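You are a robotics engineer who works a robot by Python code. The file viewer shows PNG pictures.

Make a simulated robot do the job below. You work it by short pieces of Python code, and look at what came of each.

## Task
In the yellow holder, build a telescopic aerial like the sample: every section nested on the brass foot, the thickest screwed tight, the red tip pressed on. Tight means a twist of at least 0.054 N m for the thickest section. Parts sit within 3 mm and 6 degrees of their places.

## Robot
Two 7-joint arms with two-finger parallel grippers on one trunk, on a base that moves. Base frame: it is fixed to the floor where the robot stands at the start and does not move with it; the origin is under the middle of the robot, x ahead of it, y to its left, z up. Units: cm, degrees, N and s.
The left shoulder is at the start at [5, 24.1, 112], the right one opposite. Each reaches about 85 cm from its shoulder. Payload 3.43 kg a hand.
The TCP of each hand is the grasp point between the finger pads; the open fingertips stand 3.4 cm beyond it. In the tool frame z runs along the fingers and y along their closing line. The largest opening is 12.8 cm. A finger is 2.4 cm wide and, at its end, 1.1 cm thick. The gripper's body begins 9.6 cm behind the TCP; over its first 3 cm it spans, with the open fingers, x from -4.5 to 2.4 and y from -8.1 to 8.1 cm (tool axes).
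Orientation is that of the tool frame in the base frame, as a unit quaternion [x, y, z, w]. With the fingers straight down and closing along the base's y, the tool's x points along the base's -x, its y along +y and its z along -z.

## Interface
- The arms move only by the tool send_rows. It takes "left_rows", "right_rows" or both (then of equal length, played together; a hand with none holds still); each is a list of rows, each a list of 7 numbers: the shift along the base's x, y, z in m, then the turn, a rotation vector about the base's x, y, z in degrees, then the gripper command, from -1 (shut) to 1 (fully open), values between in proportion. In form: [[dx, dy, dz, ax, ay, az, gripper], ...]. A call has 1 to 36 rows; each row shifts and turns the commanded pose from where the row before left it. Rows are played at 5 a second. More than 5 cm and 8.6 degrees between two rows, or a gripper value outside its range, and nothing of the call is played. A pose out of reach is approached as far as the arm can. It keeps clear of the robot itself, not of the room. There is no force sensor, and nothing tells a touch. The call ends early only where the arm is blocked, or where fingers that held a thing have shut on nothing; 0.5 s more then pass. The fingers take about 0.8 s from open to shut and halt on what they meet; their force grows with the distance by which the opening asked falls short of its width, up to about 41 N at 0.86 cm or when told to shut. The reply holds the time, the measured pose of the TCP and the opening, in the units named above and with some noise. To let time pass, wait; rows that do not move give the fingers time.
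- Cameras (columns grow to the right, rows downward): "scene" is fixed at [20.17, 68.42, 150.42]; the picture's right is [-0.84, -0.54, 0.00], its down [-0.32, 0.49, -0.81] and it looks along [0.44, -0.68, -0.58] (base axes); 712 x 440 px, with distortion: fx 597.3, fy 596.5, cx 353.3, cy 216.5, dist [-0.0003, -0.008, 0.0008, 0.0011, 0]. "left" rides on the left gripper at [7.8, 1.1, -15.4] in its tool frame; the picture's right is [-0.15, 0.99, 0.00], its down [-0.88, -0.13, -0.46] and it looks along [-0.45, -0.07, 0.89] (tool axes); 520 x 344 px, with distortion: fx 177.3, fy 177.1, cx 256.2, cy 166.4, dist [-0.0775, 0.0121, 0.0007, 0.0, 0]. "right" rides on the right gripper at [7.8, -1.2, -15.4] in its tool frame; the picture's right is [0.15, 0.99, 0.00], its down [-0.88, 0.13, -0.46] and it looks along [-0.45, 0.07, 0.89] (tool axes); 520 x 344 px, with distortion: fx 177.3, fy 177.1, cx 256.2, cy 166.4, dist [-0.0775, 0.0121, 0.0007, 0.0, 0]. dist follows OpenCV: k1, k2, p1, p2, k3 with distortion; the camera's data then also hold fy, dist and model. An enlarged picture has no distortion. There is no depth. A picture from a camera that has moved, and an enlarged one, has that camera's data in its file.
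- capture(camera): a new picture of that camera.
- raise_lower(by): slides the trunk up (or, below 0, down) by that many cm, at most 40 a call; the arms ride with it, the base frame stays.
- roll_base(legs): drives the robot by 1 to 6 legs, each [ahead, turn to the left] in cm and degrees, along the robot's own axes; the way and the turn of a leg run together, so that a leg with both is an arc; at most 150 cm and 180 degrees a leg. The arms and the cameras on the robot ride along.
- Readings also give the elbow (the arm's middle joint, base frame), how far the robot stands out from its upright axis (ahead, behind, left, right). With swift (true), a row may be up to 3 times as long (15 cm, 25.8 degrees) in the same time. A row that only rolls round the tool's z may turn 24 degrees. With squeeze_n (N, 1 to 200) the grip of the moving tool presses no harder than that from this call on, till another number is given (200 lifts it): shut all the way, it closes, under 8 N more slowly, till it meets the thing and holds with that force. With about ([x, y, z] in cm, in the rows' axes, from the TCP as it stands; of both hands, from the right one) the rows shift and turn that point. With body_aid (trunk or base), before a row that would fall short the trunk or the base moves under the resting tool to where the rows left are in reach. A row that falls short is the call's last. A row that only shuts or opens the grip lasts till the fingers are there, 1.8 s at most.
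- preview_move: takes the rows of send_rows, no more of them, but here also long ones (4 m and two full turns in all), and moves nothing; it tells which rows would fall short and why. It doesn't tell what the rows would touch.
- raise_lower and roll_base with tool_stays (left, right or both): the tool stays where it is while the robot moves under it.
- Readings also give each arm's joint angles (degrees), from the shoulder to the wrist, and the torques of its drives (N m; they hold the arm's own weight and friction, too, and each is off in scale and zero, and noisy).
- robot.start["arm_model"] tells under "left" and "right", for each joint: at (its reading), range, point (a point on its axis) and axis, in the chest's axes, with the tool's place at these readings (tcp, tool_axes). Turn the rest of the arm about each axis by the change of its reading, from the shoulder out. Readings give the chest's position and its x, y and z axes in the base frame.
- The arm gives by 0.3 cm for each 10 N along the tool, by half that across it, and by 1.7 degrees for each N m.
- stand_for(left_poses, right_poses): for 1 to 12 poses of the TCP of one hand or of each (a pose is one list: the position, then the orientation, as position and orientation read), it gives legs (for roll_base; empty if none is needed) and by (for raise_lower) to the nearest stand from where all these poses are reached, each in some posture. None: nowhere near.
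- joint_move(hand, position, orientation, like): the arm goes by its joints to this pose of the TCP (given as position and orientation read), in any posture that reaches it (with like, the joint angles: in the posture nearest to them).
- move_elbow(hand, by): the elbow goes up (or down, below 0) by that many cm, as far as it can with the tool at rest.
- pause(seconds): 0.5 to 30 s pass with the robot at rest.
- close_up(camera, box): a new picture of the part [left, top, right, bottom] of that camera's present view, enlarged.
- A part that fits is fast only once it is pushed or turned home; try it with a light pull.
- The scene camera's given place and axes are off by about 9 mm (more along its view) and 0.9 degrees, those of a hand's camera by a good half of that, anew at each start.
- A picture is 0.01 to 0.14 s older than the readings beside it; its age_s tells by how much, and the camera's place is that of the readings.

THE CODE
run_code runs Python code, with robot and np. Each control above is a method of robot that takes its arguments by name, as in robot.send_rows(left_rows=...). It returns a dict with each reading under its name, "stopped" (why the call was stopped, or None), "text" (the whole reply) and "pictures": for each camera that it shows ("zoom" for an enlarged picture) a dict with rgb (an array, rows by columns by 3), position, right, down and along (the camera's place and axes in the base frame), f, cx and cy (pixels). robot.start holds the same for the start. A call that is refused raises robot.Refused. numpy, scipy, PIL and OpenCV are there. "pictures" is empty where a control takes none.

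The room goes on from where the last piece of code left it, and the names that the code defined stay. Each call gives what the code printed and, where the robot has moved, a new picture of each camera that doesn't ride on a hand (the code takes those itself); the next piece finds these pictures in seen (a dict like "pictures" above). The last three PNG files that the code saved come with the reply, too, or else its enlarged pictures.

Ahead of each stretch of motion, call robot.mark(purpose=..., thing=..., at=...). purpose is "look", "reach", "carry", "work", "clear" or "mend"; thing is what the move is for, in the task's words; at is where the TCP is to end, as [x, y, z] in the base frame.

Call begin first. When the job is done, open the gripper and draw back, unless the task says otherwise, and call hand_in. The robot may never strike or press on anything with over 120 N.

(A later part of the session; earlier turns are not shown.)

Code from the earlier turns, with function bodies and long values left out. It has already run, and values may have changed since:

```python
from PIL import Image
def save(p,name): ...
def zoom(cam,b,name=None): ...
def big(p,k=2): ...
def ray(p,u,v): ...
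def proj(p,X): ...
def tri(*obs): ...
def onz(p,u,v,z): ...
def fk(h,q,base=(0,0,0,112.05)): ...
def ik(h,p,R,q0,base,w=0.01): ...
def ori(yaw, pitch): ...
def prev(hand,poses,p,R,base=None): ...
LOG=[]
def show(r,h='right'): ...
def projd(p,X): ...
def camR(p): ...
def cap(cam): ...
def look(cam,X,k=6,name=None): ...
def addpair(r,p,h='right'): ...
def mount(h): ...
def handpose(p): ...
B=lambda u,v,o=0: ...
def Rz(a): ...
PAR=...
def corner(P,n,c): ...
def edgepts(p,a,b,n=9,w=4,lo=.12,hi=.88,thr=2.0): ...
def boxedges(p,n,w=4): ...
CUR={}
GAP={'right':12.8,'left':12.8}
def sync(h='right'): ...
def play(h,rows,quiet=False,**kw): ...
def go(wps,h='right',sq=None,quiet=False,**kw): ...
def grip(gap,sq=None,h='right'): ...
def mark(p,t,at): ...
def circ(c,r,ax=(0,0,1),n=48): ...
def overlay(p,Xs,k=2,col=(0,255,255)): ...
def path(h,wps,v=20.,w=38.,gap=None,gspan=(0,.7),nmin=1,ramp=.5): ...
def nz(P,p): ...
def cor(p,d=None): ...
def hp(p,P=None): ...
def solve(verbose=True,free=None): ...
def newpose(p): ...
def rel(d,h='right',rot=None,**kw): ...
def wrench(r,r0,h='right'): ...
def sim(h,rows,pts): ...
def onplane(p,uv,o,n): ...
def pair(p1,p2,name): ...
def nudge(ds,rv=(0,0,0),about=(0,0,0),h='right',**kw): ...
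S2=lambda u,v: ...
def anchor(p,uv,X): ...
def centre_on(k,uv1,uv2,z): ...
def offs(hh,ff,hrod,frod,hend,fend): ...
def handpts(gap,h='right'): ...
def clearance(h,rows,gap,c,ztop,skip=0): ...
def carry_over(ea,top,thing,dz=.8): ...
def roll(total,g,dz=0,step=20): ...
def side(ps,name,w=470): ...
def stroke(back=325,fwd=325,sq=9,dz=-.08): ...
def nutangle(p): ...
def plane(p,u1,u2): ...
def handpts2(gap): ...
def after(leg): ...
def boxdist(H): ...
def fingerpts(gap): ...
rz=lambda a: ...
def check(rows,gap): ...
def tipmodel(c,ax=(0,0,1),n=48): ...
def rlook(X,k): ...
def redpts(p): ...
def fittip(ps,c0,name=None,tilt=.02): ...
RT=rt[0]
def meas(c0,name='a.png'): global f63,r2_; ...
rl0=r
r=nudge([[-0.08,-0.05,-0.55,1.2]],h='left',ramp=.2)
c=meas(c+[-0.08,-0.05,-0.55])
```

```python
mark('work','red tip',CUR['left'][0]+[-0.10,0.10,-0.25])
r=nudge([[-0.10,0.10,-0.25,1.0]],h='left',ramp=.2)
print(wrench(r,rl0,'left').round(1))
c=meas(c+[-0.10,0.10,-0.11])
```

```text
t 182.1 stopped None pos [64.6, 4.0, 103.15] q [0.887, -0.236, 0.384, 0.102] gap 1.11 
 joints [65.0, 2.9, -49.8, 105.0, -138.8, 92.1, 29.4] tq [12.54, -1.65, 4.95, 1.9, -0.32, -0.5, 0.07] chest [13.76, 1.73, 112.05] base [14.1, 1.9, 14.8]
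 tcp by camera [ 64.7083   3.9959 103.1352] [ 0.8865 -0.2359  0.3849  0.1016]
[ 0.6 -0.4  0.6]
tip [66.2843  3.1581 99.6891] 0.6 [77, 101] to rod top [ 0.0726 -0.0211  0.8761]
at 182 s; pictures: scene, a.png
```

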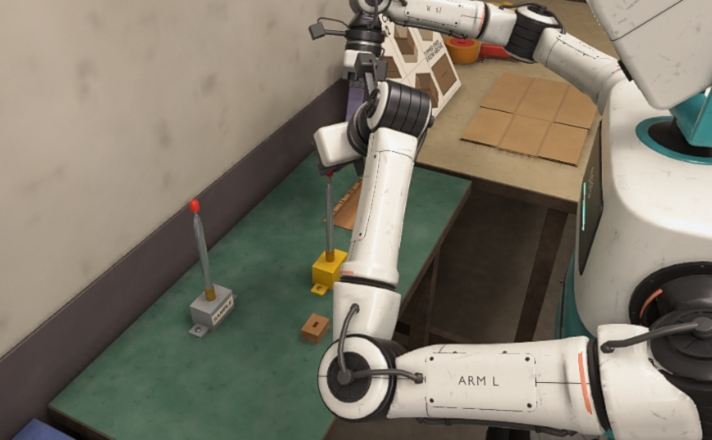

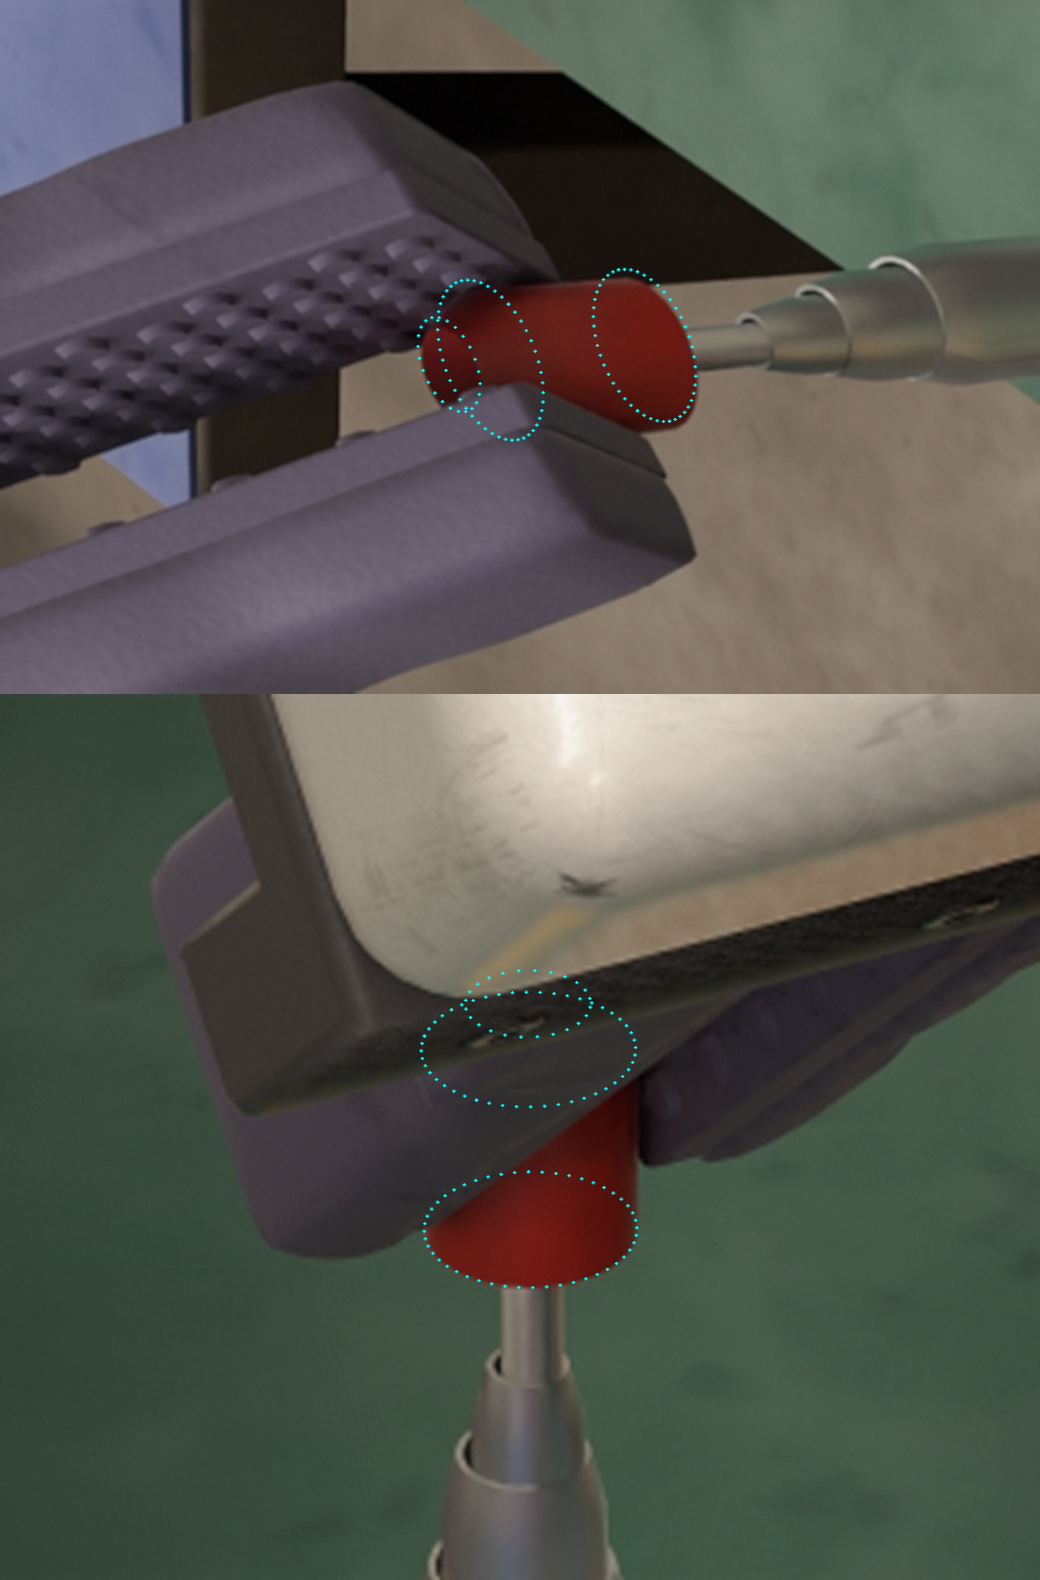

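```python
p,R=CUR['left']; zt=R.apply([0,0,1]); print(zt)
g0=GAP['left']; GAP['left']=3.0
end=p-zt*5+np.array([-7.5,5.5,3.0])
rows,_=path('left',[(p-zt*5,None,8),(end,None,14)],gap=5.0,gspan=(.3,1))
GAP['left']=g0
print(end,len(rows))
print(robot.preview_move(left_rows=rows)['text'])
print(clearance('left',rows,3.0,RT,101.3)); check(rows,4.0)
```

```text
[ 0.6345 -0.3618 -0.683 ]
[ 54.0358  11.3048 109.5504] 10
every row is in reach
(array([ 1.5,  1.7,  2.4,  3.6,  5.2,  7.1,  9.4, 11.5, 12.8, 13.3]), np.float64(100.1))
pole [18.  18.2 18.4 18.6 18.9 19.3 20.1 21.  21.6 21.9] 
box [23.4 23.9 24.7 25.6 26.5 27.5 28.7 29.9 30.7 31. ] 
wall 22.3 zmin 100.14
at 182 s; pictures: scene
```

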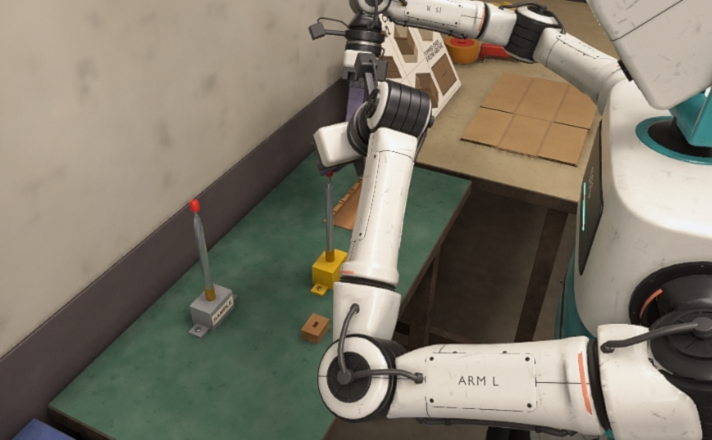

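```python
p,R=CUR['left']; zt=R.apply([0,0,1])
end=p-zt*5+np.array([-7.5,3.5,2.5])
mark('clear','red tip',end)
r=grip(3.0,h='left')
r=go([(p-zt*5,None,8),(end,None,14)],h='left',gap=5.0,gspan=(.3,1))
c=meas(np.array([66.35,3.14,99.77]))
SP=np.array([PAR['samp'][0],PAR['samp'][1],RT[2]])
a1=look('scene',RT+[0,0,-1.5],9); a2=look('scene',SP+[0,0,-1.5],9)
side([a1,a2],'b.png')
b1=look('scene',np.array([66.33,3.19,83.]),9); b2=look('scene',np.array([SP[0],SP[1],83.]),9)
side([b1,b2],'c.png',w=700)
```

```text
t 182.9 stopped None pos [64.59, 4.0, 103.13] q [0.887, -0.236, 0.384, 0.101] gap 3.04 
 joints [65.0, 2.9, -49.8, 105.0, -138.8, 92.1, 29.4] tq [13.06, -2.12, 5.25, 1.71, -0.37, -0.68, 0.03] chest [13.77, 1.73, 112.05] base [14.1, 1.9, 14.8]
 tcp by camera [ 64.6966   4.0008 103.1231] [ 0.8866 -0.2359  0.3847  0.1015]
t 185.0 stopped None pos [54.11, 9.33, 108.98] q [0.886, -0.234, 0.387, 0.101] gap 4.95 
 joints [77.3, 18.0, -48.6, 127.5, -118.6, 99.5, 47.4] tq [11.95, -0.91, 5.34, -1.49, -0.46, -0.44, 0.0] chest [13.77, 1.72, 112.04] base [14.1, 1.9, 14.8]
 tcp by camera [ 54.0325   9.4752 108.9856] [ 0.8858 -0.2341  0.3882  0.0996]
tip [66.3663  3.1671 99.6974] 0.74 [153, 285] to rod top [-0.0094 -0.0301  0.8679]
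at 185 s; pictures: scene, a.png, b.png, c.png
```

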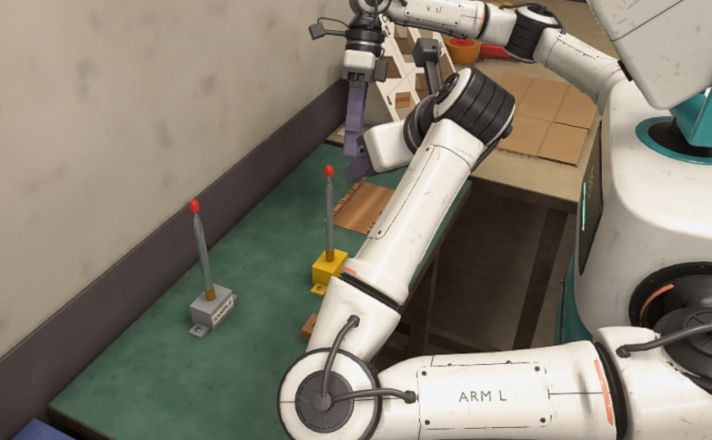

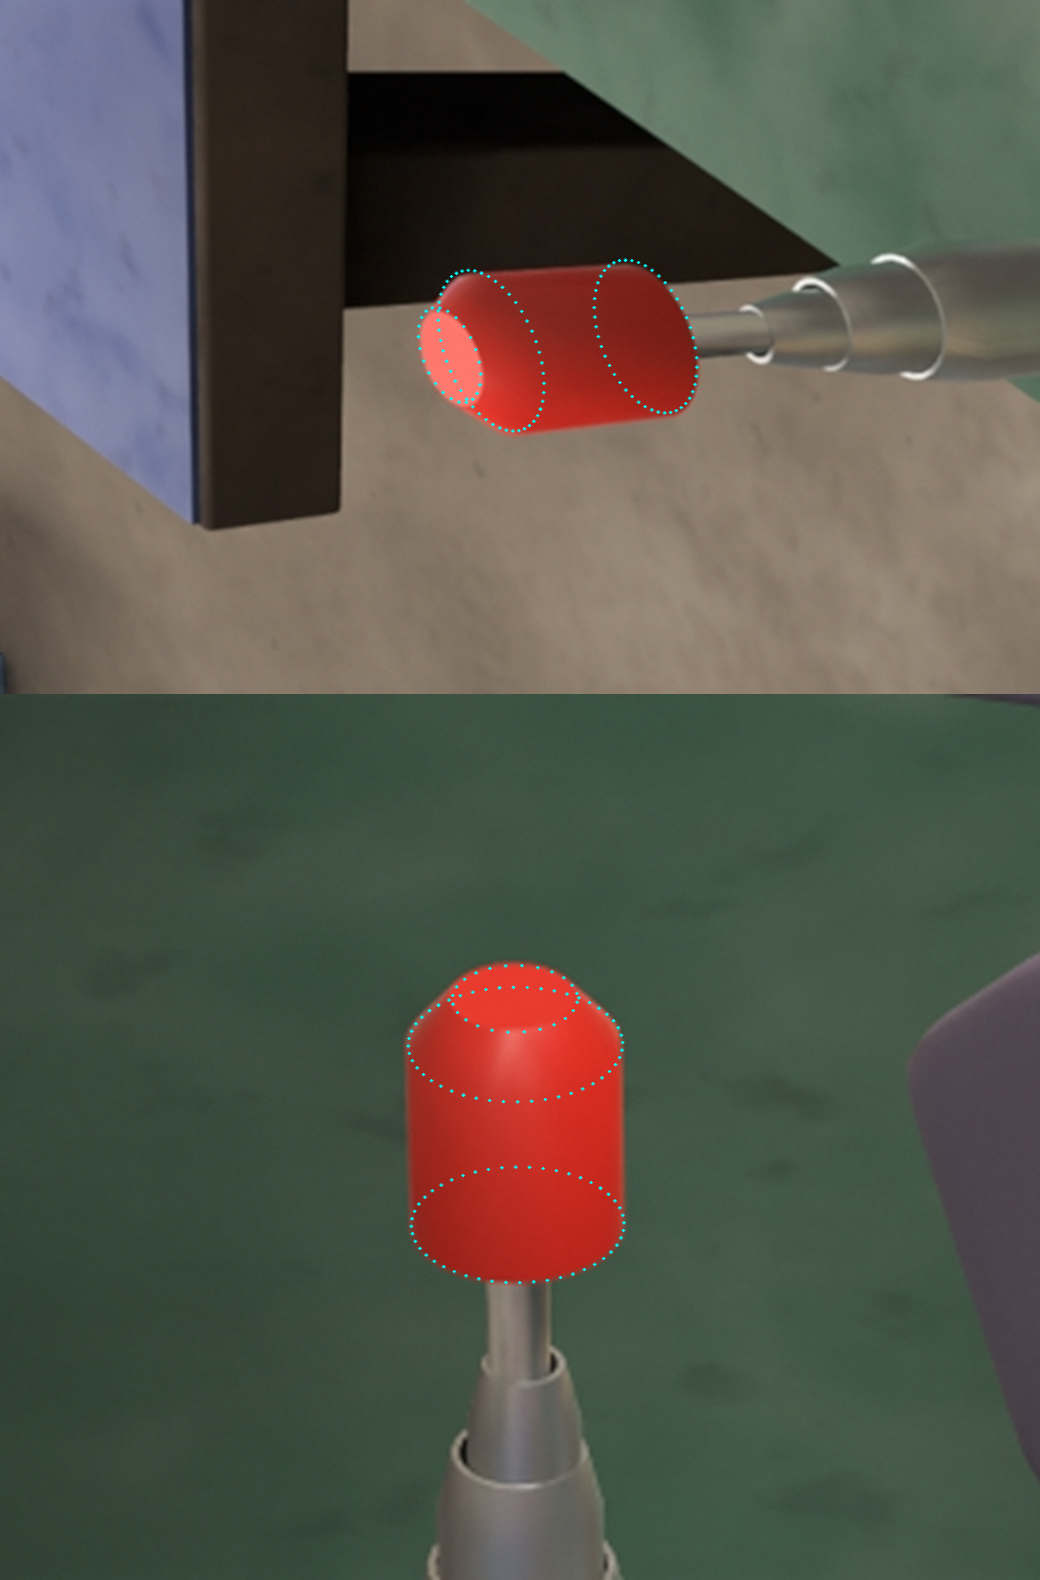

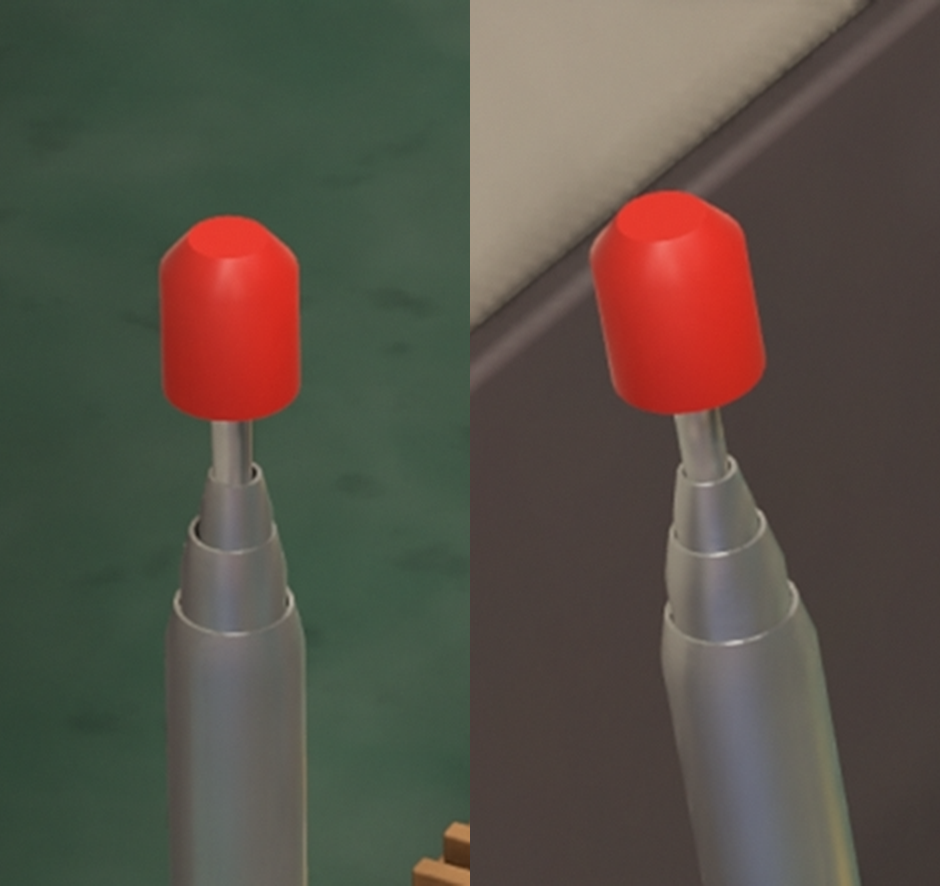

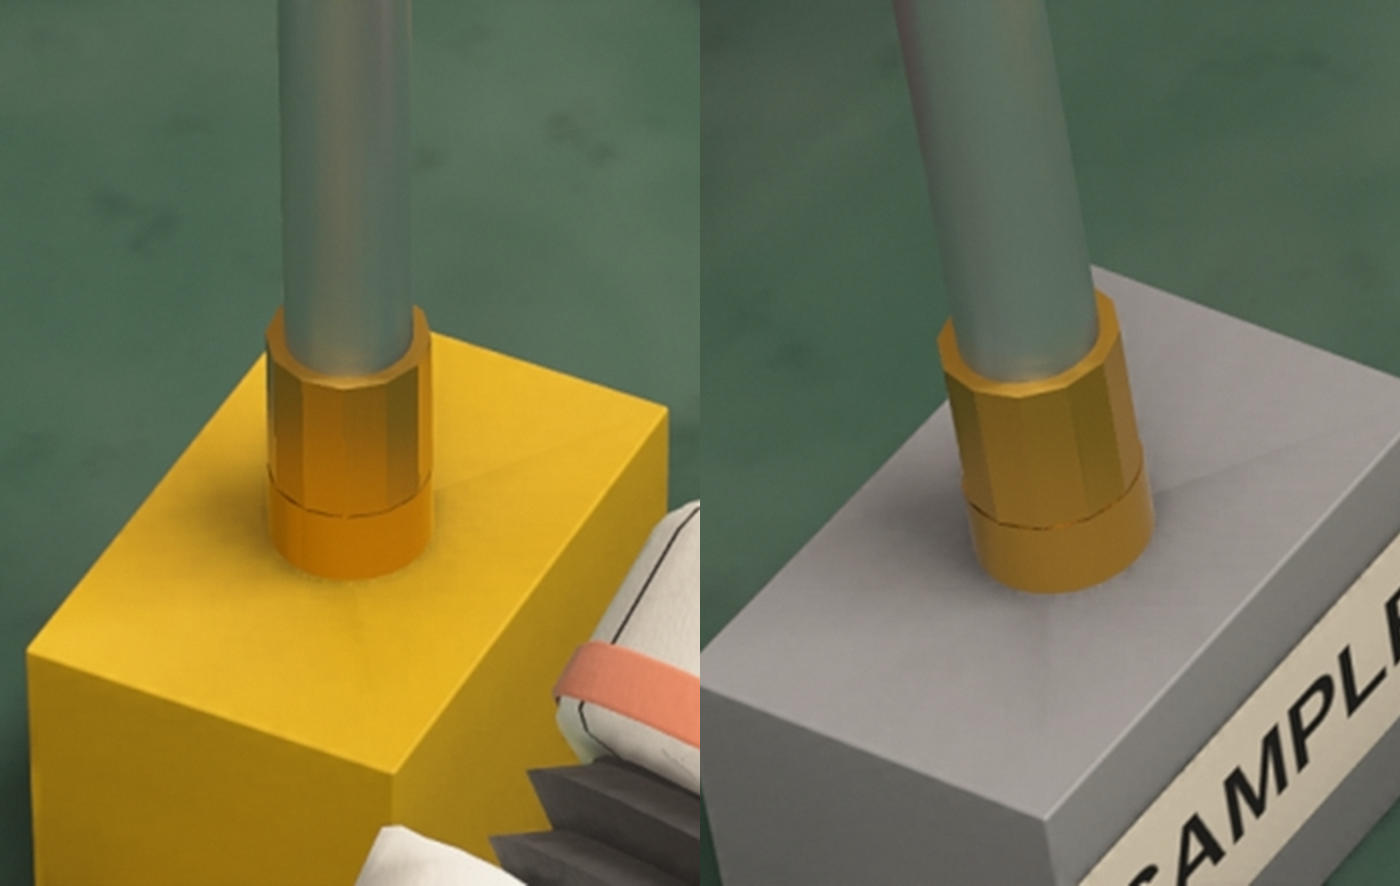

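```python
pl=cap('left'); pr=cap('right')
Image.fromarray(np.vstack([pl['rgb'],pr['rgb']])).resize((1040,1376),Image.LANCZOS).save('a.png')
look('scene',np.array([70.,10.,88.]),2,'b.png'); None
```

```text
at 185 s; pictures: a.png, b.png
```

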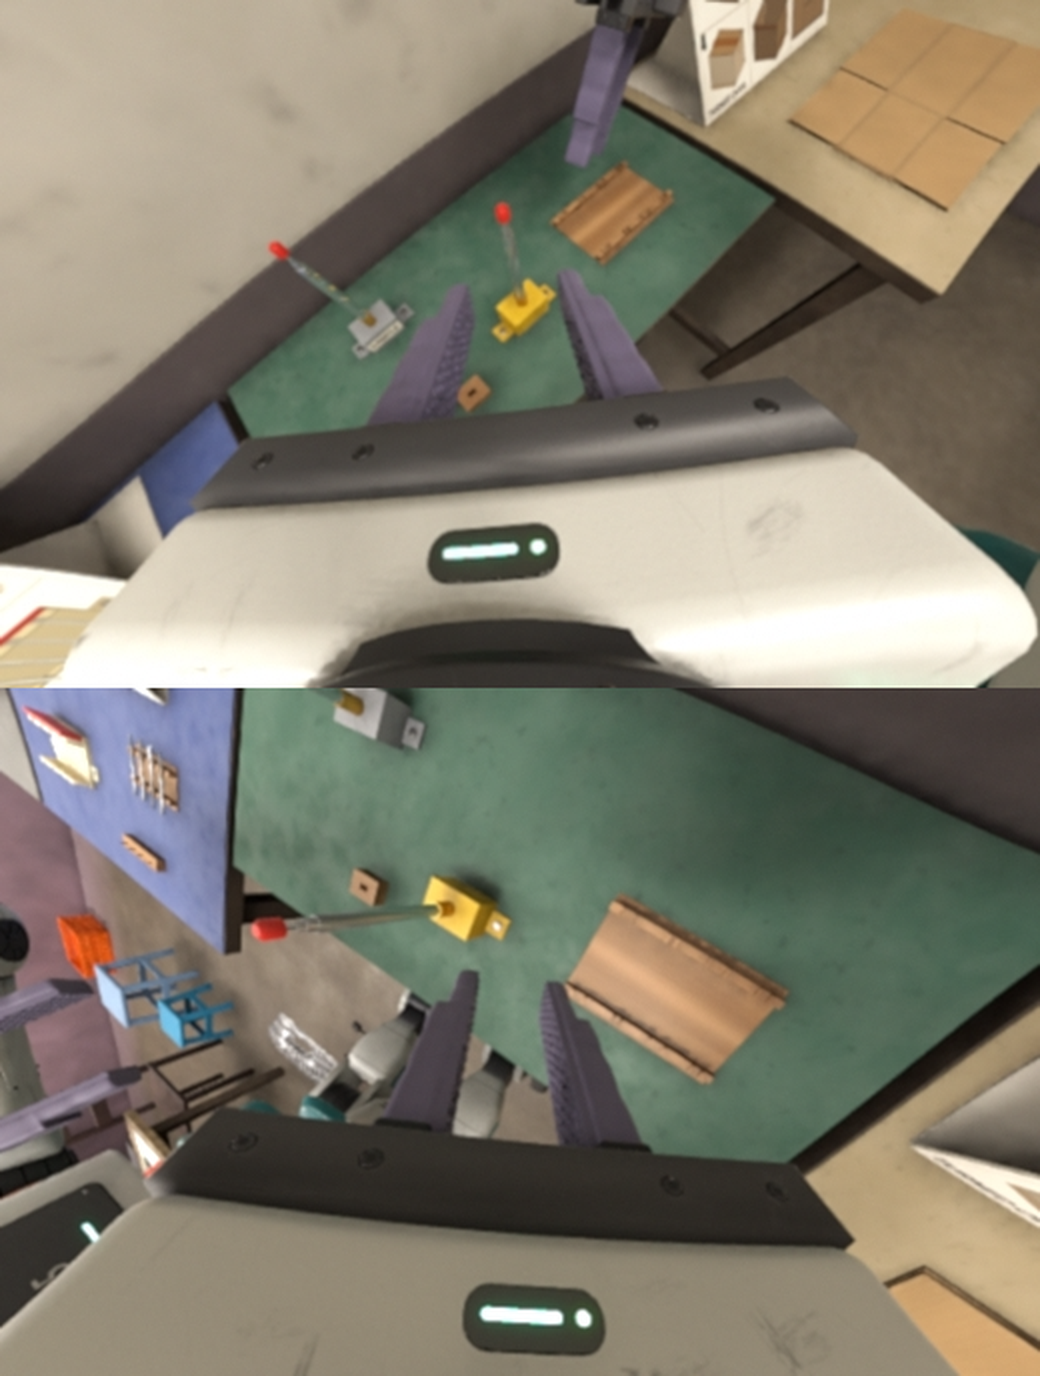

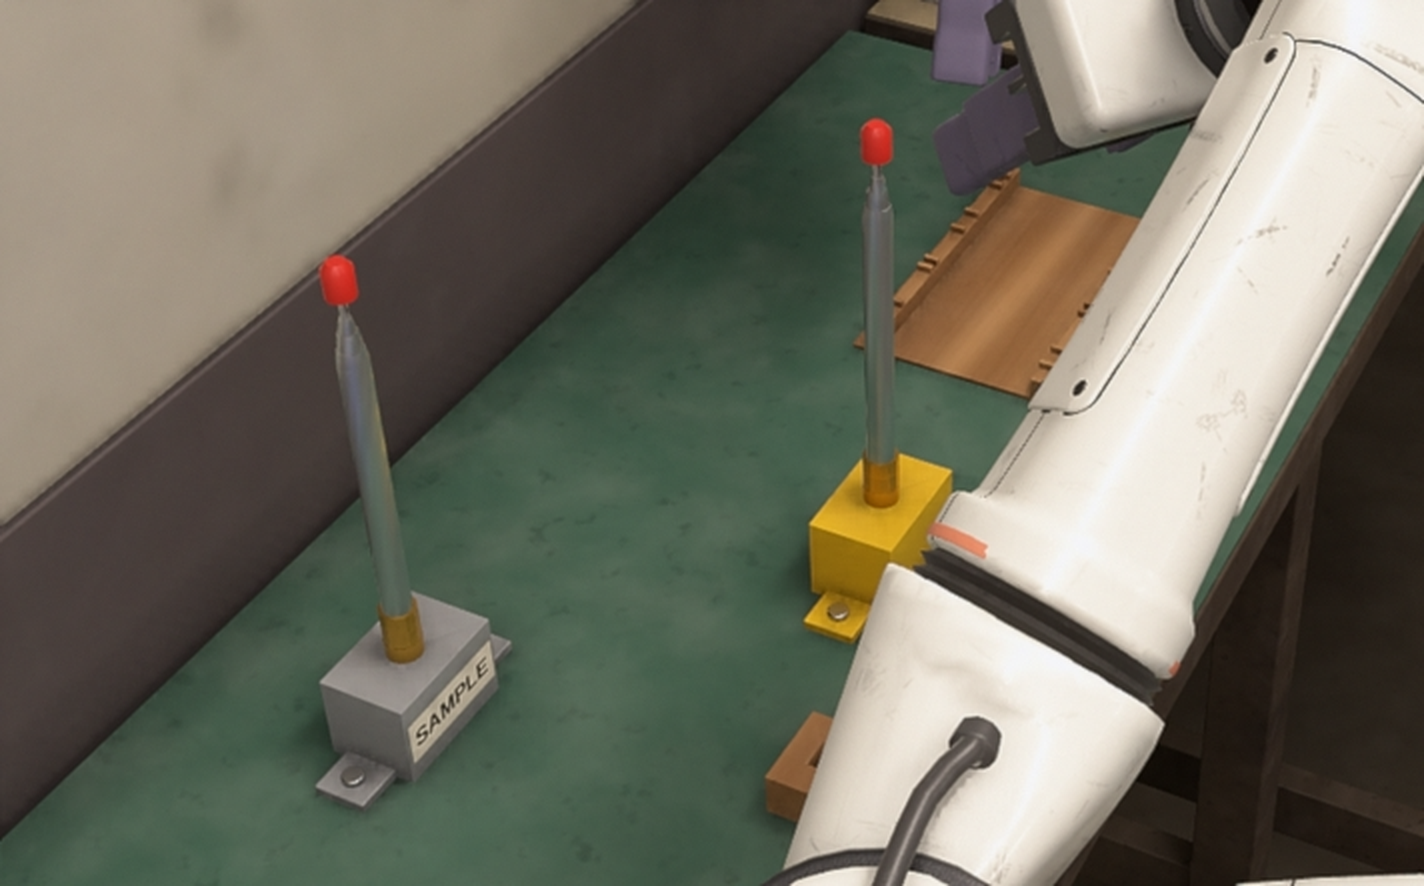

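Request:
hand_in()

```text
Handed in.
```

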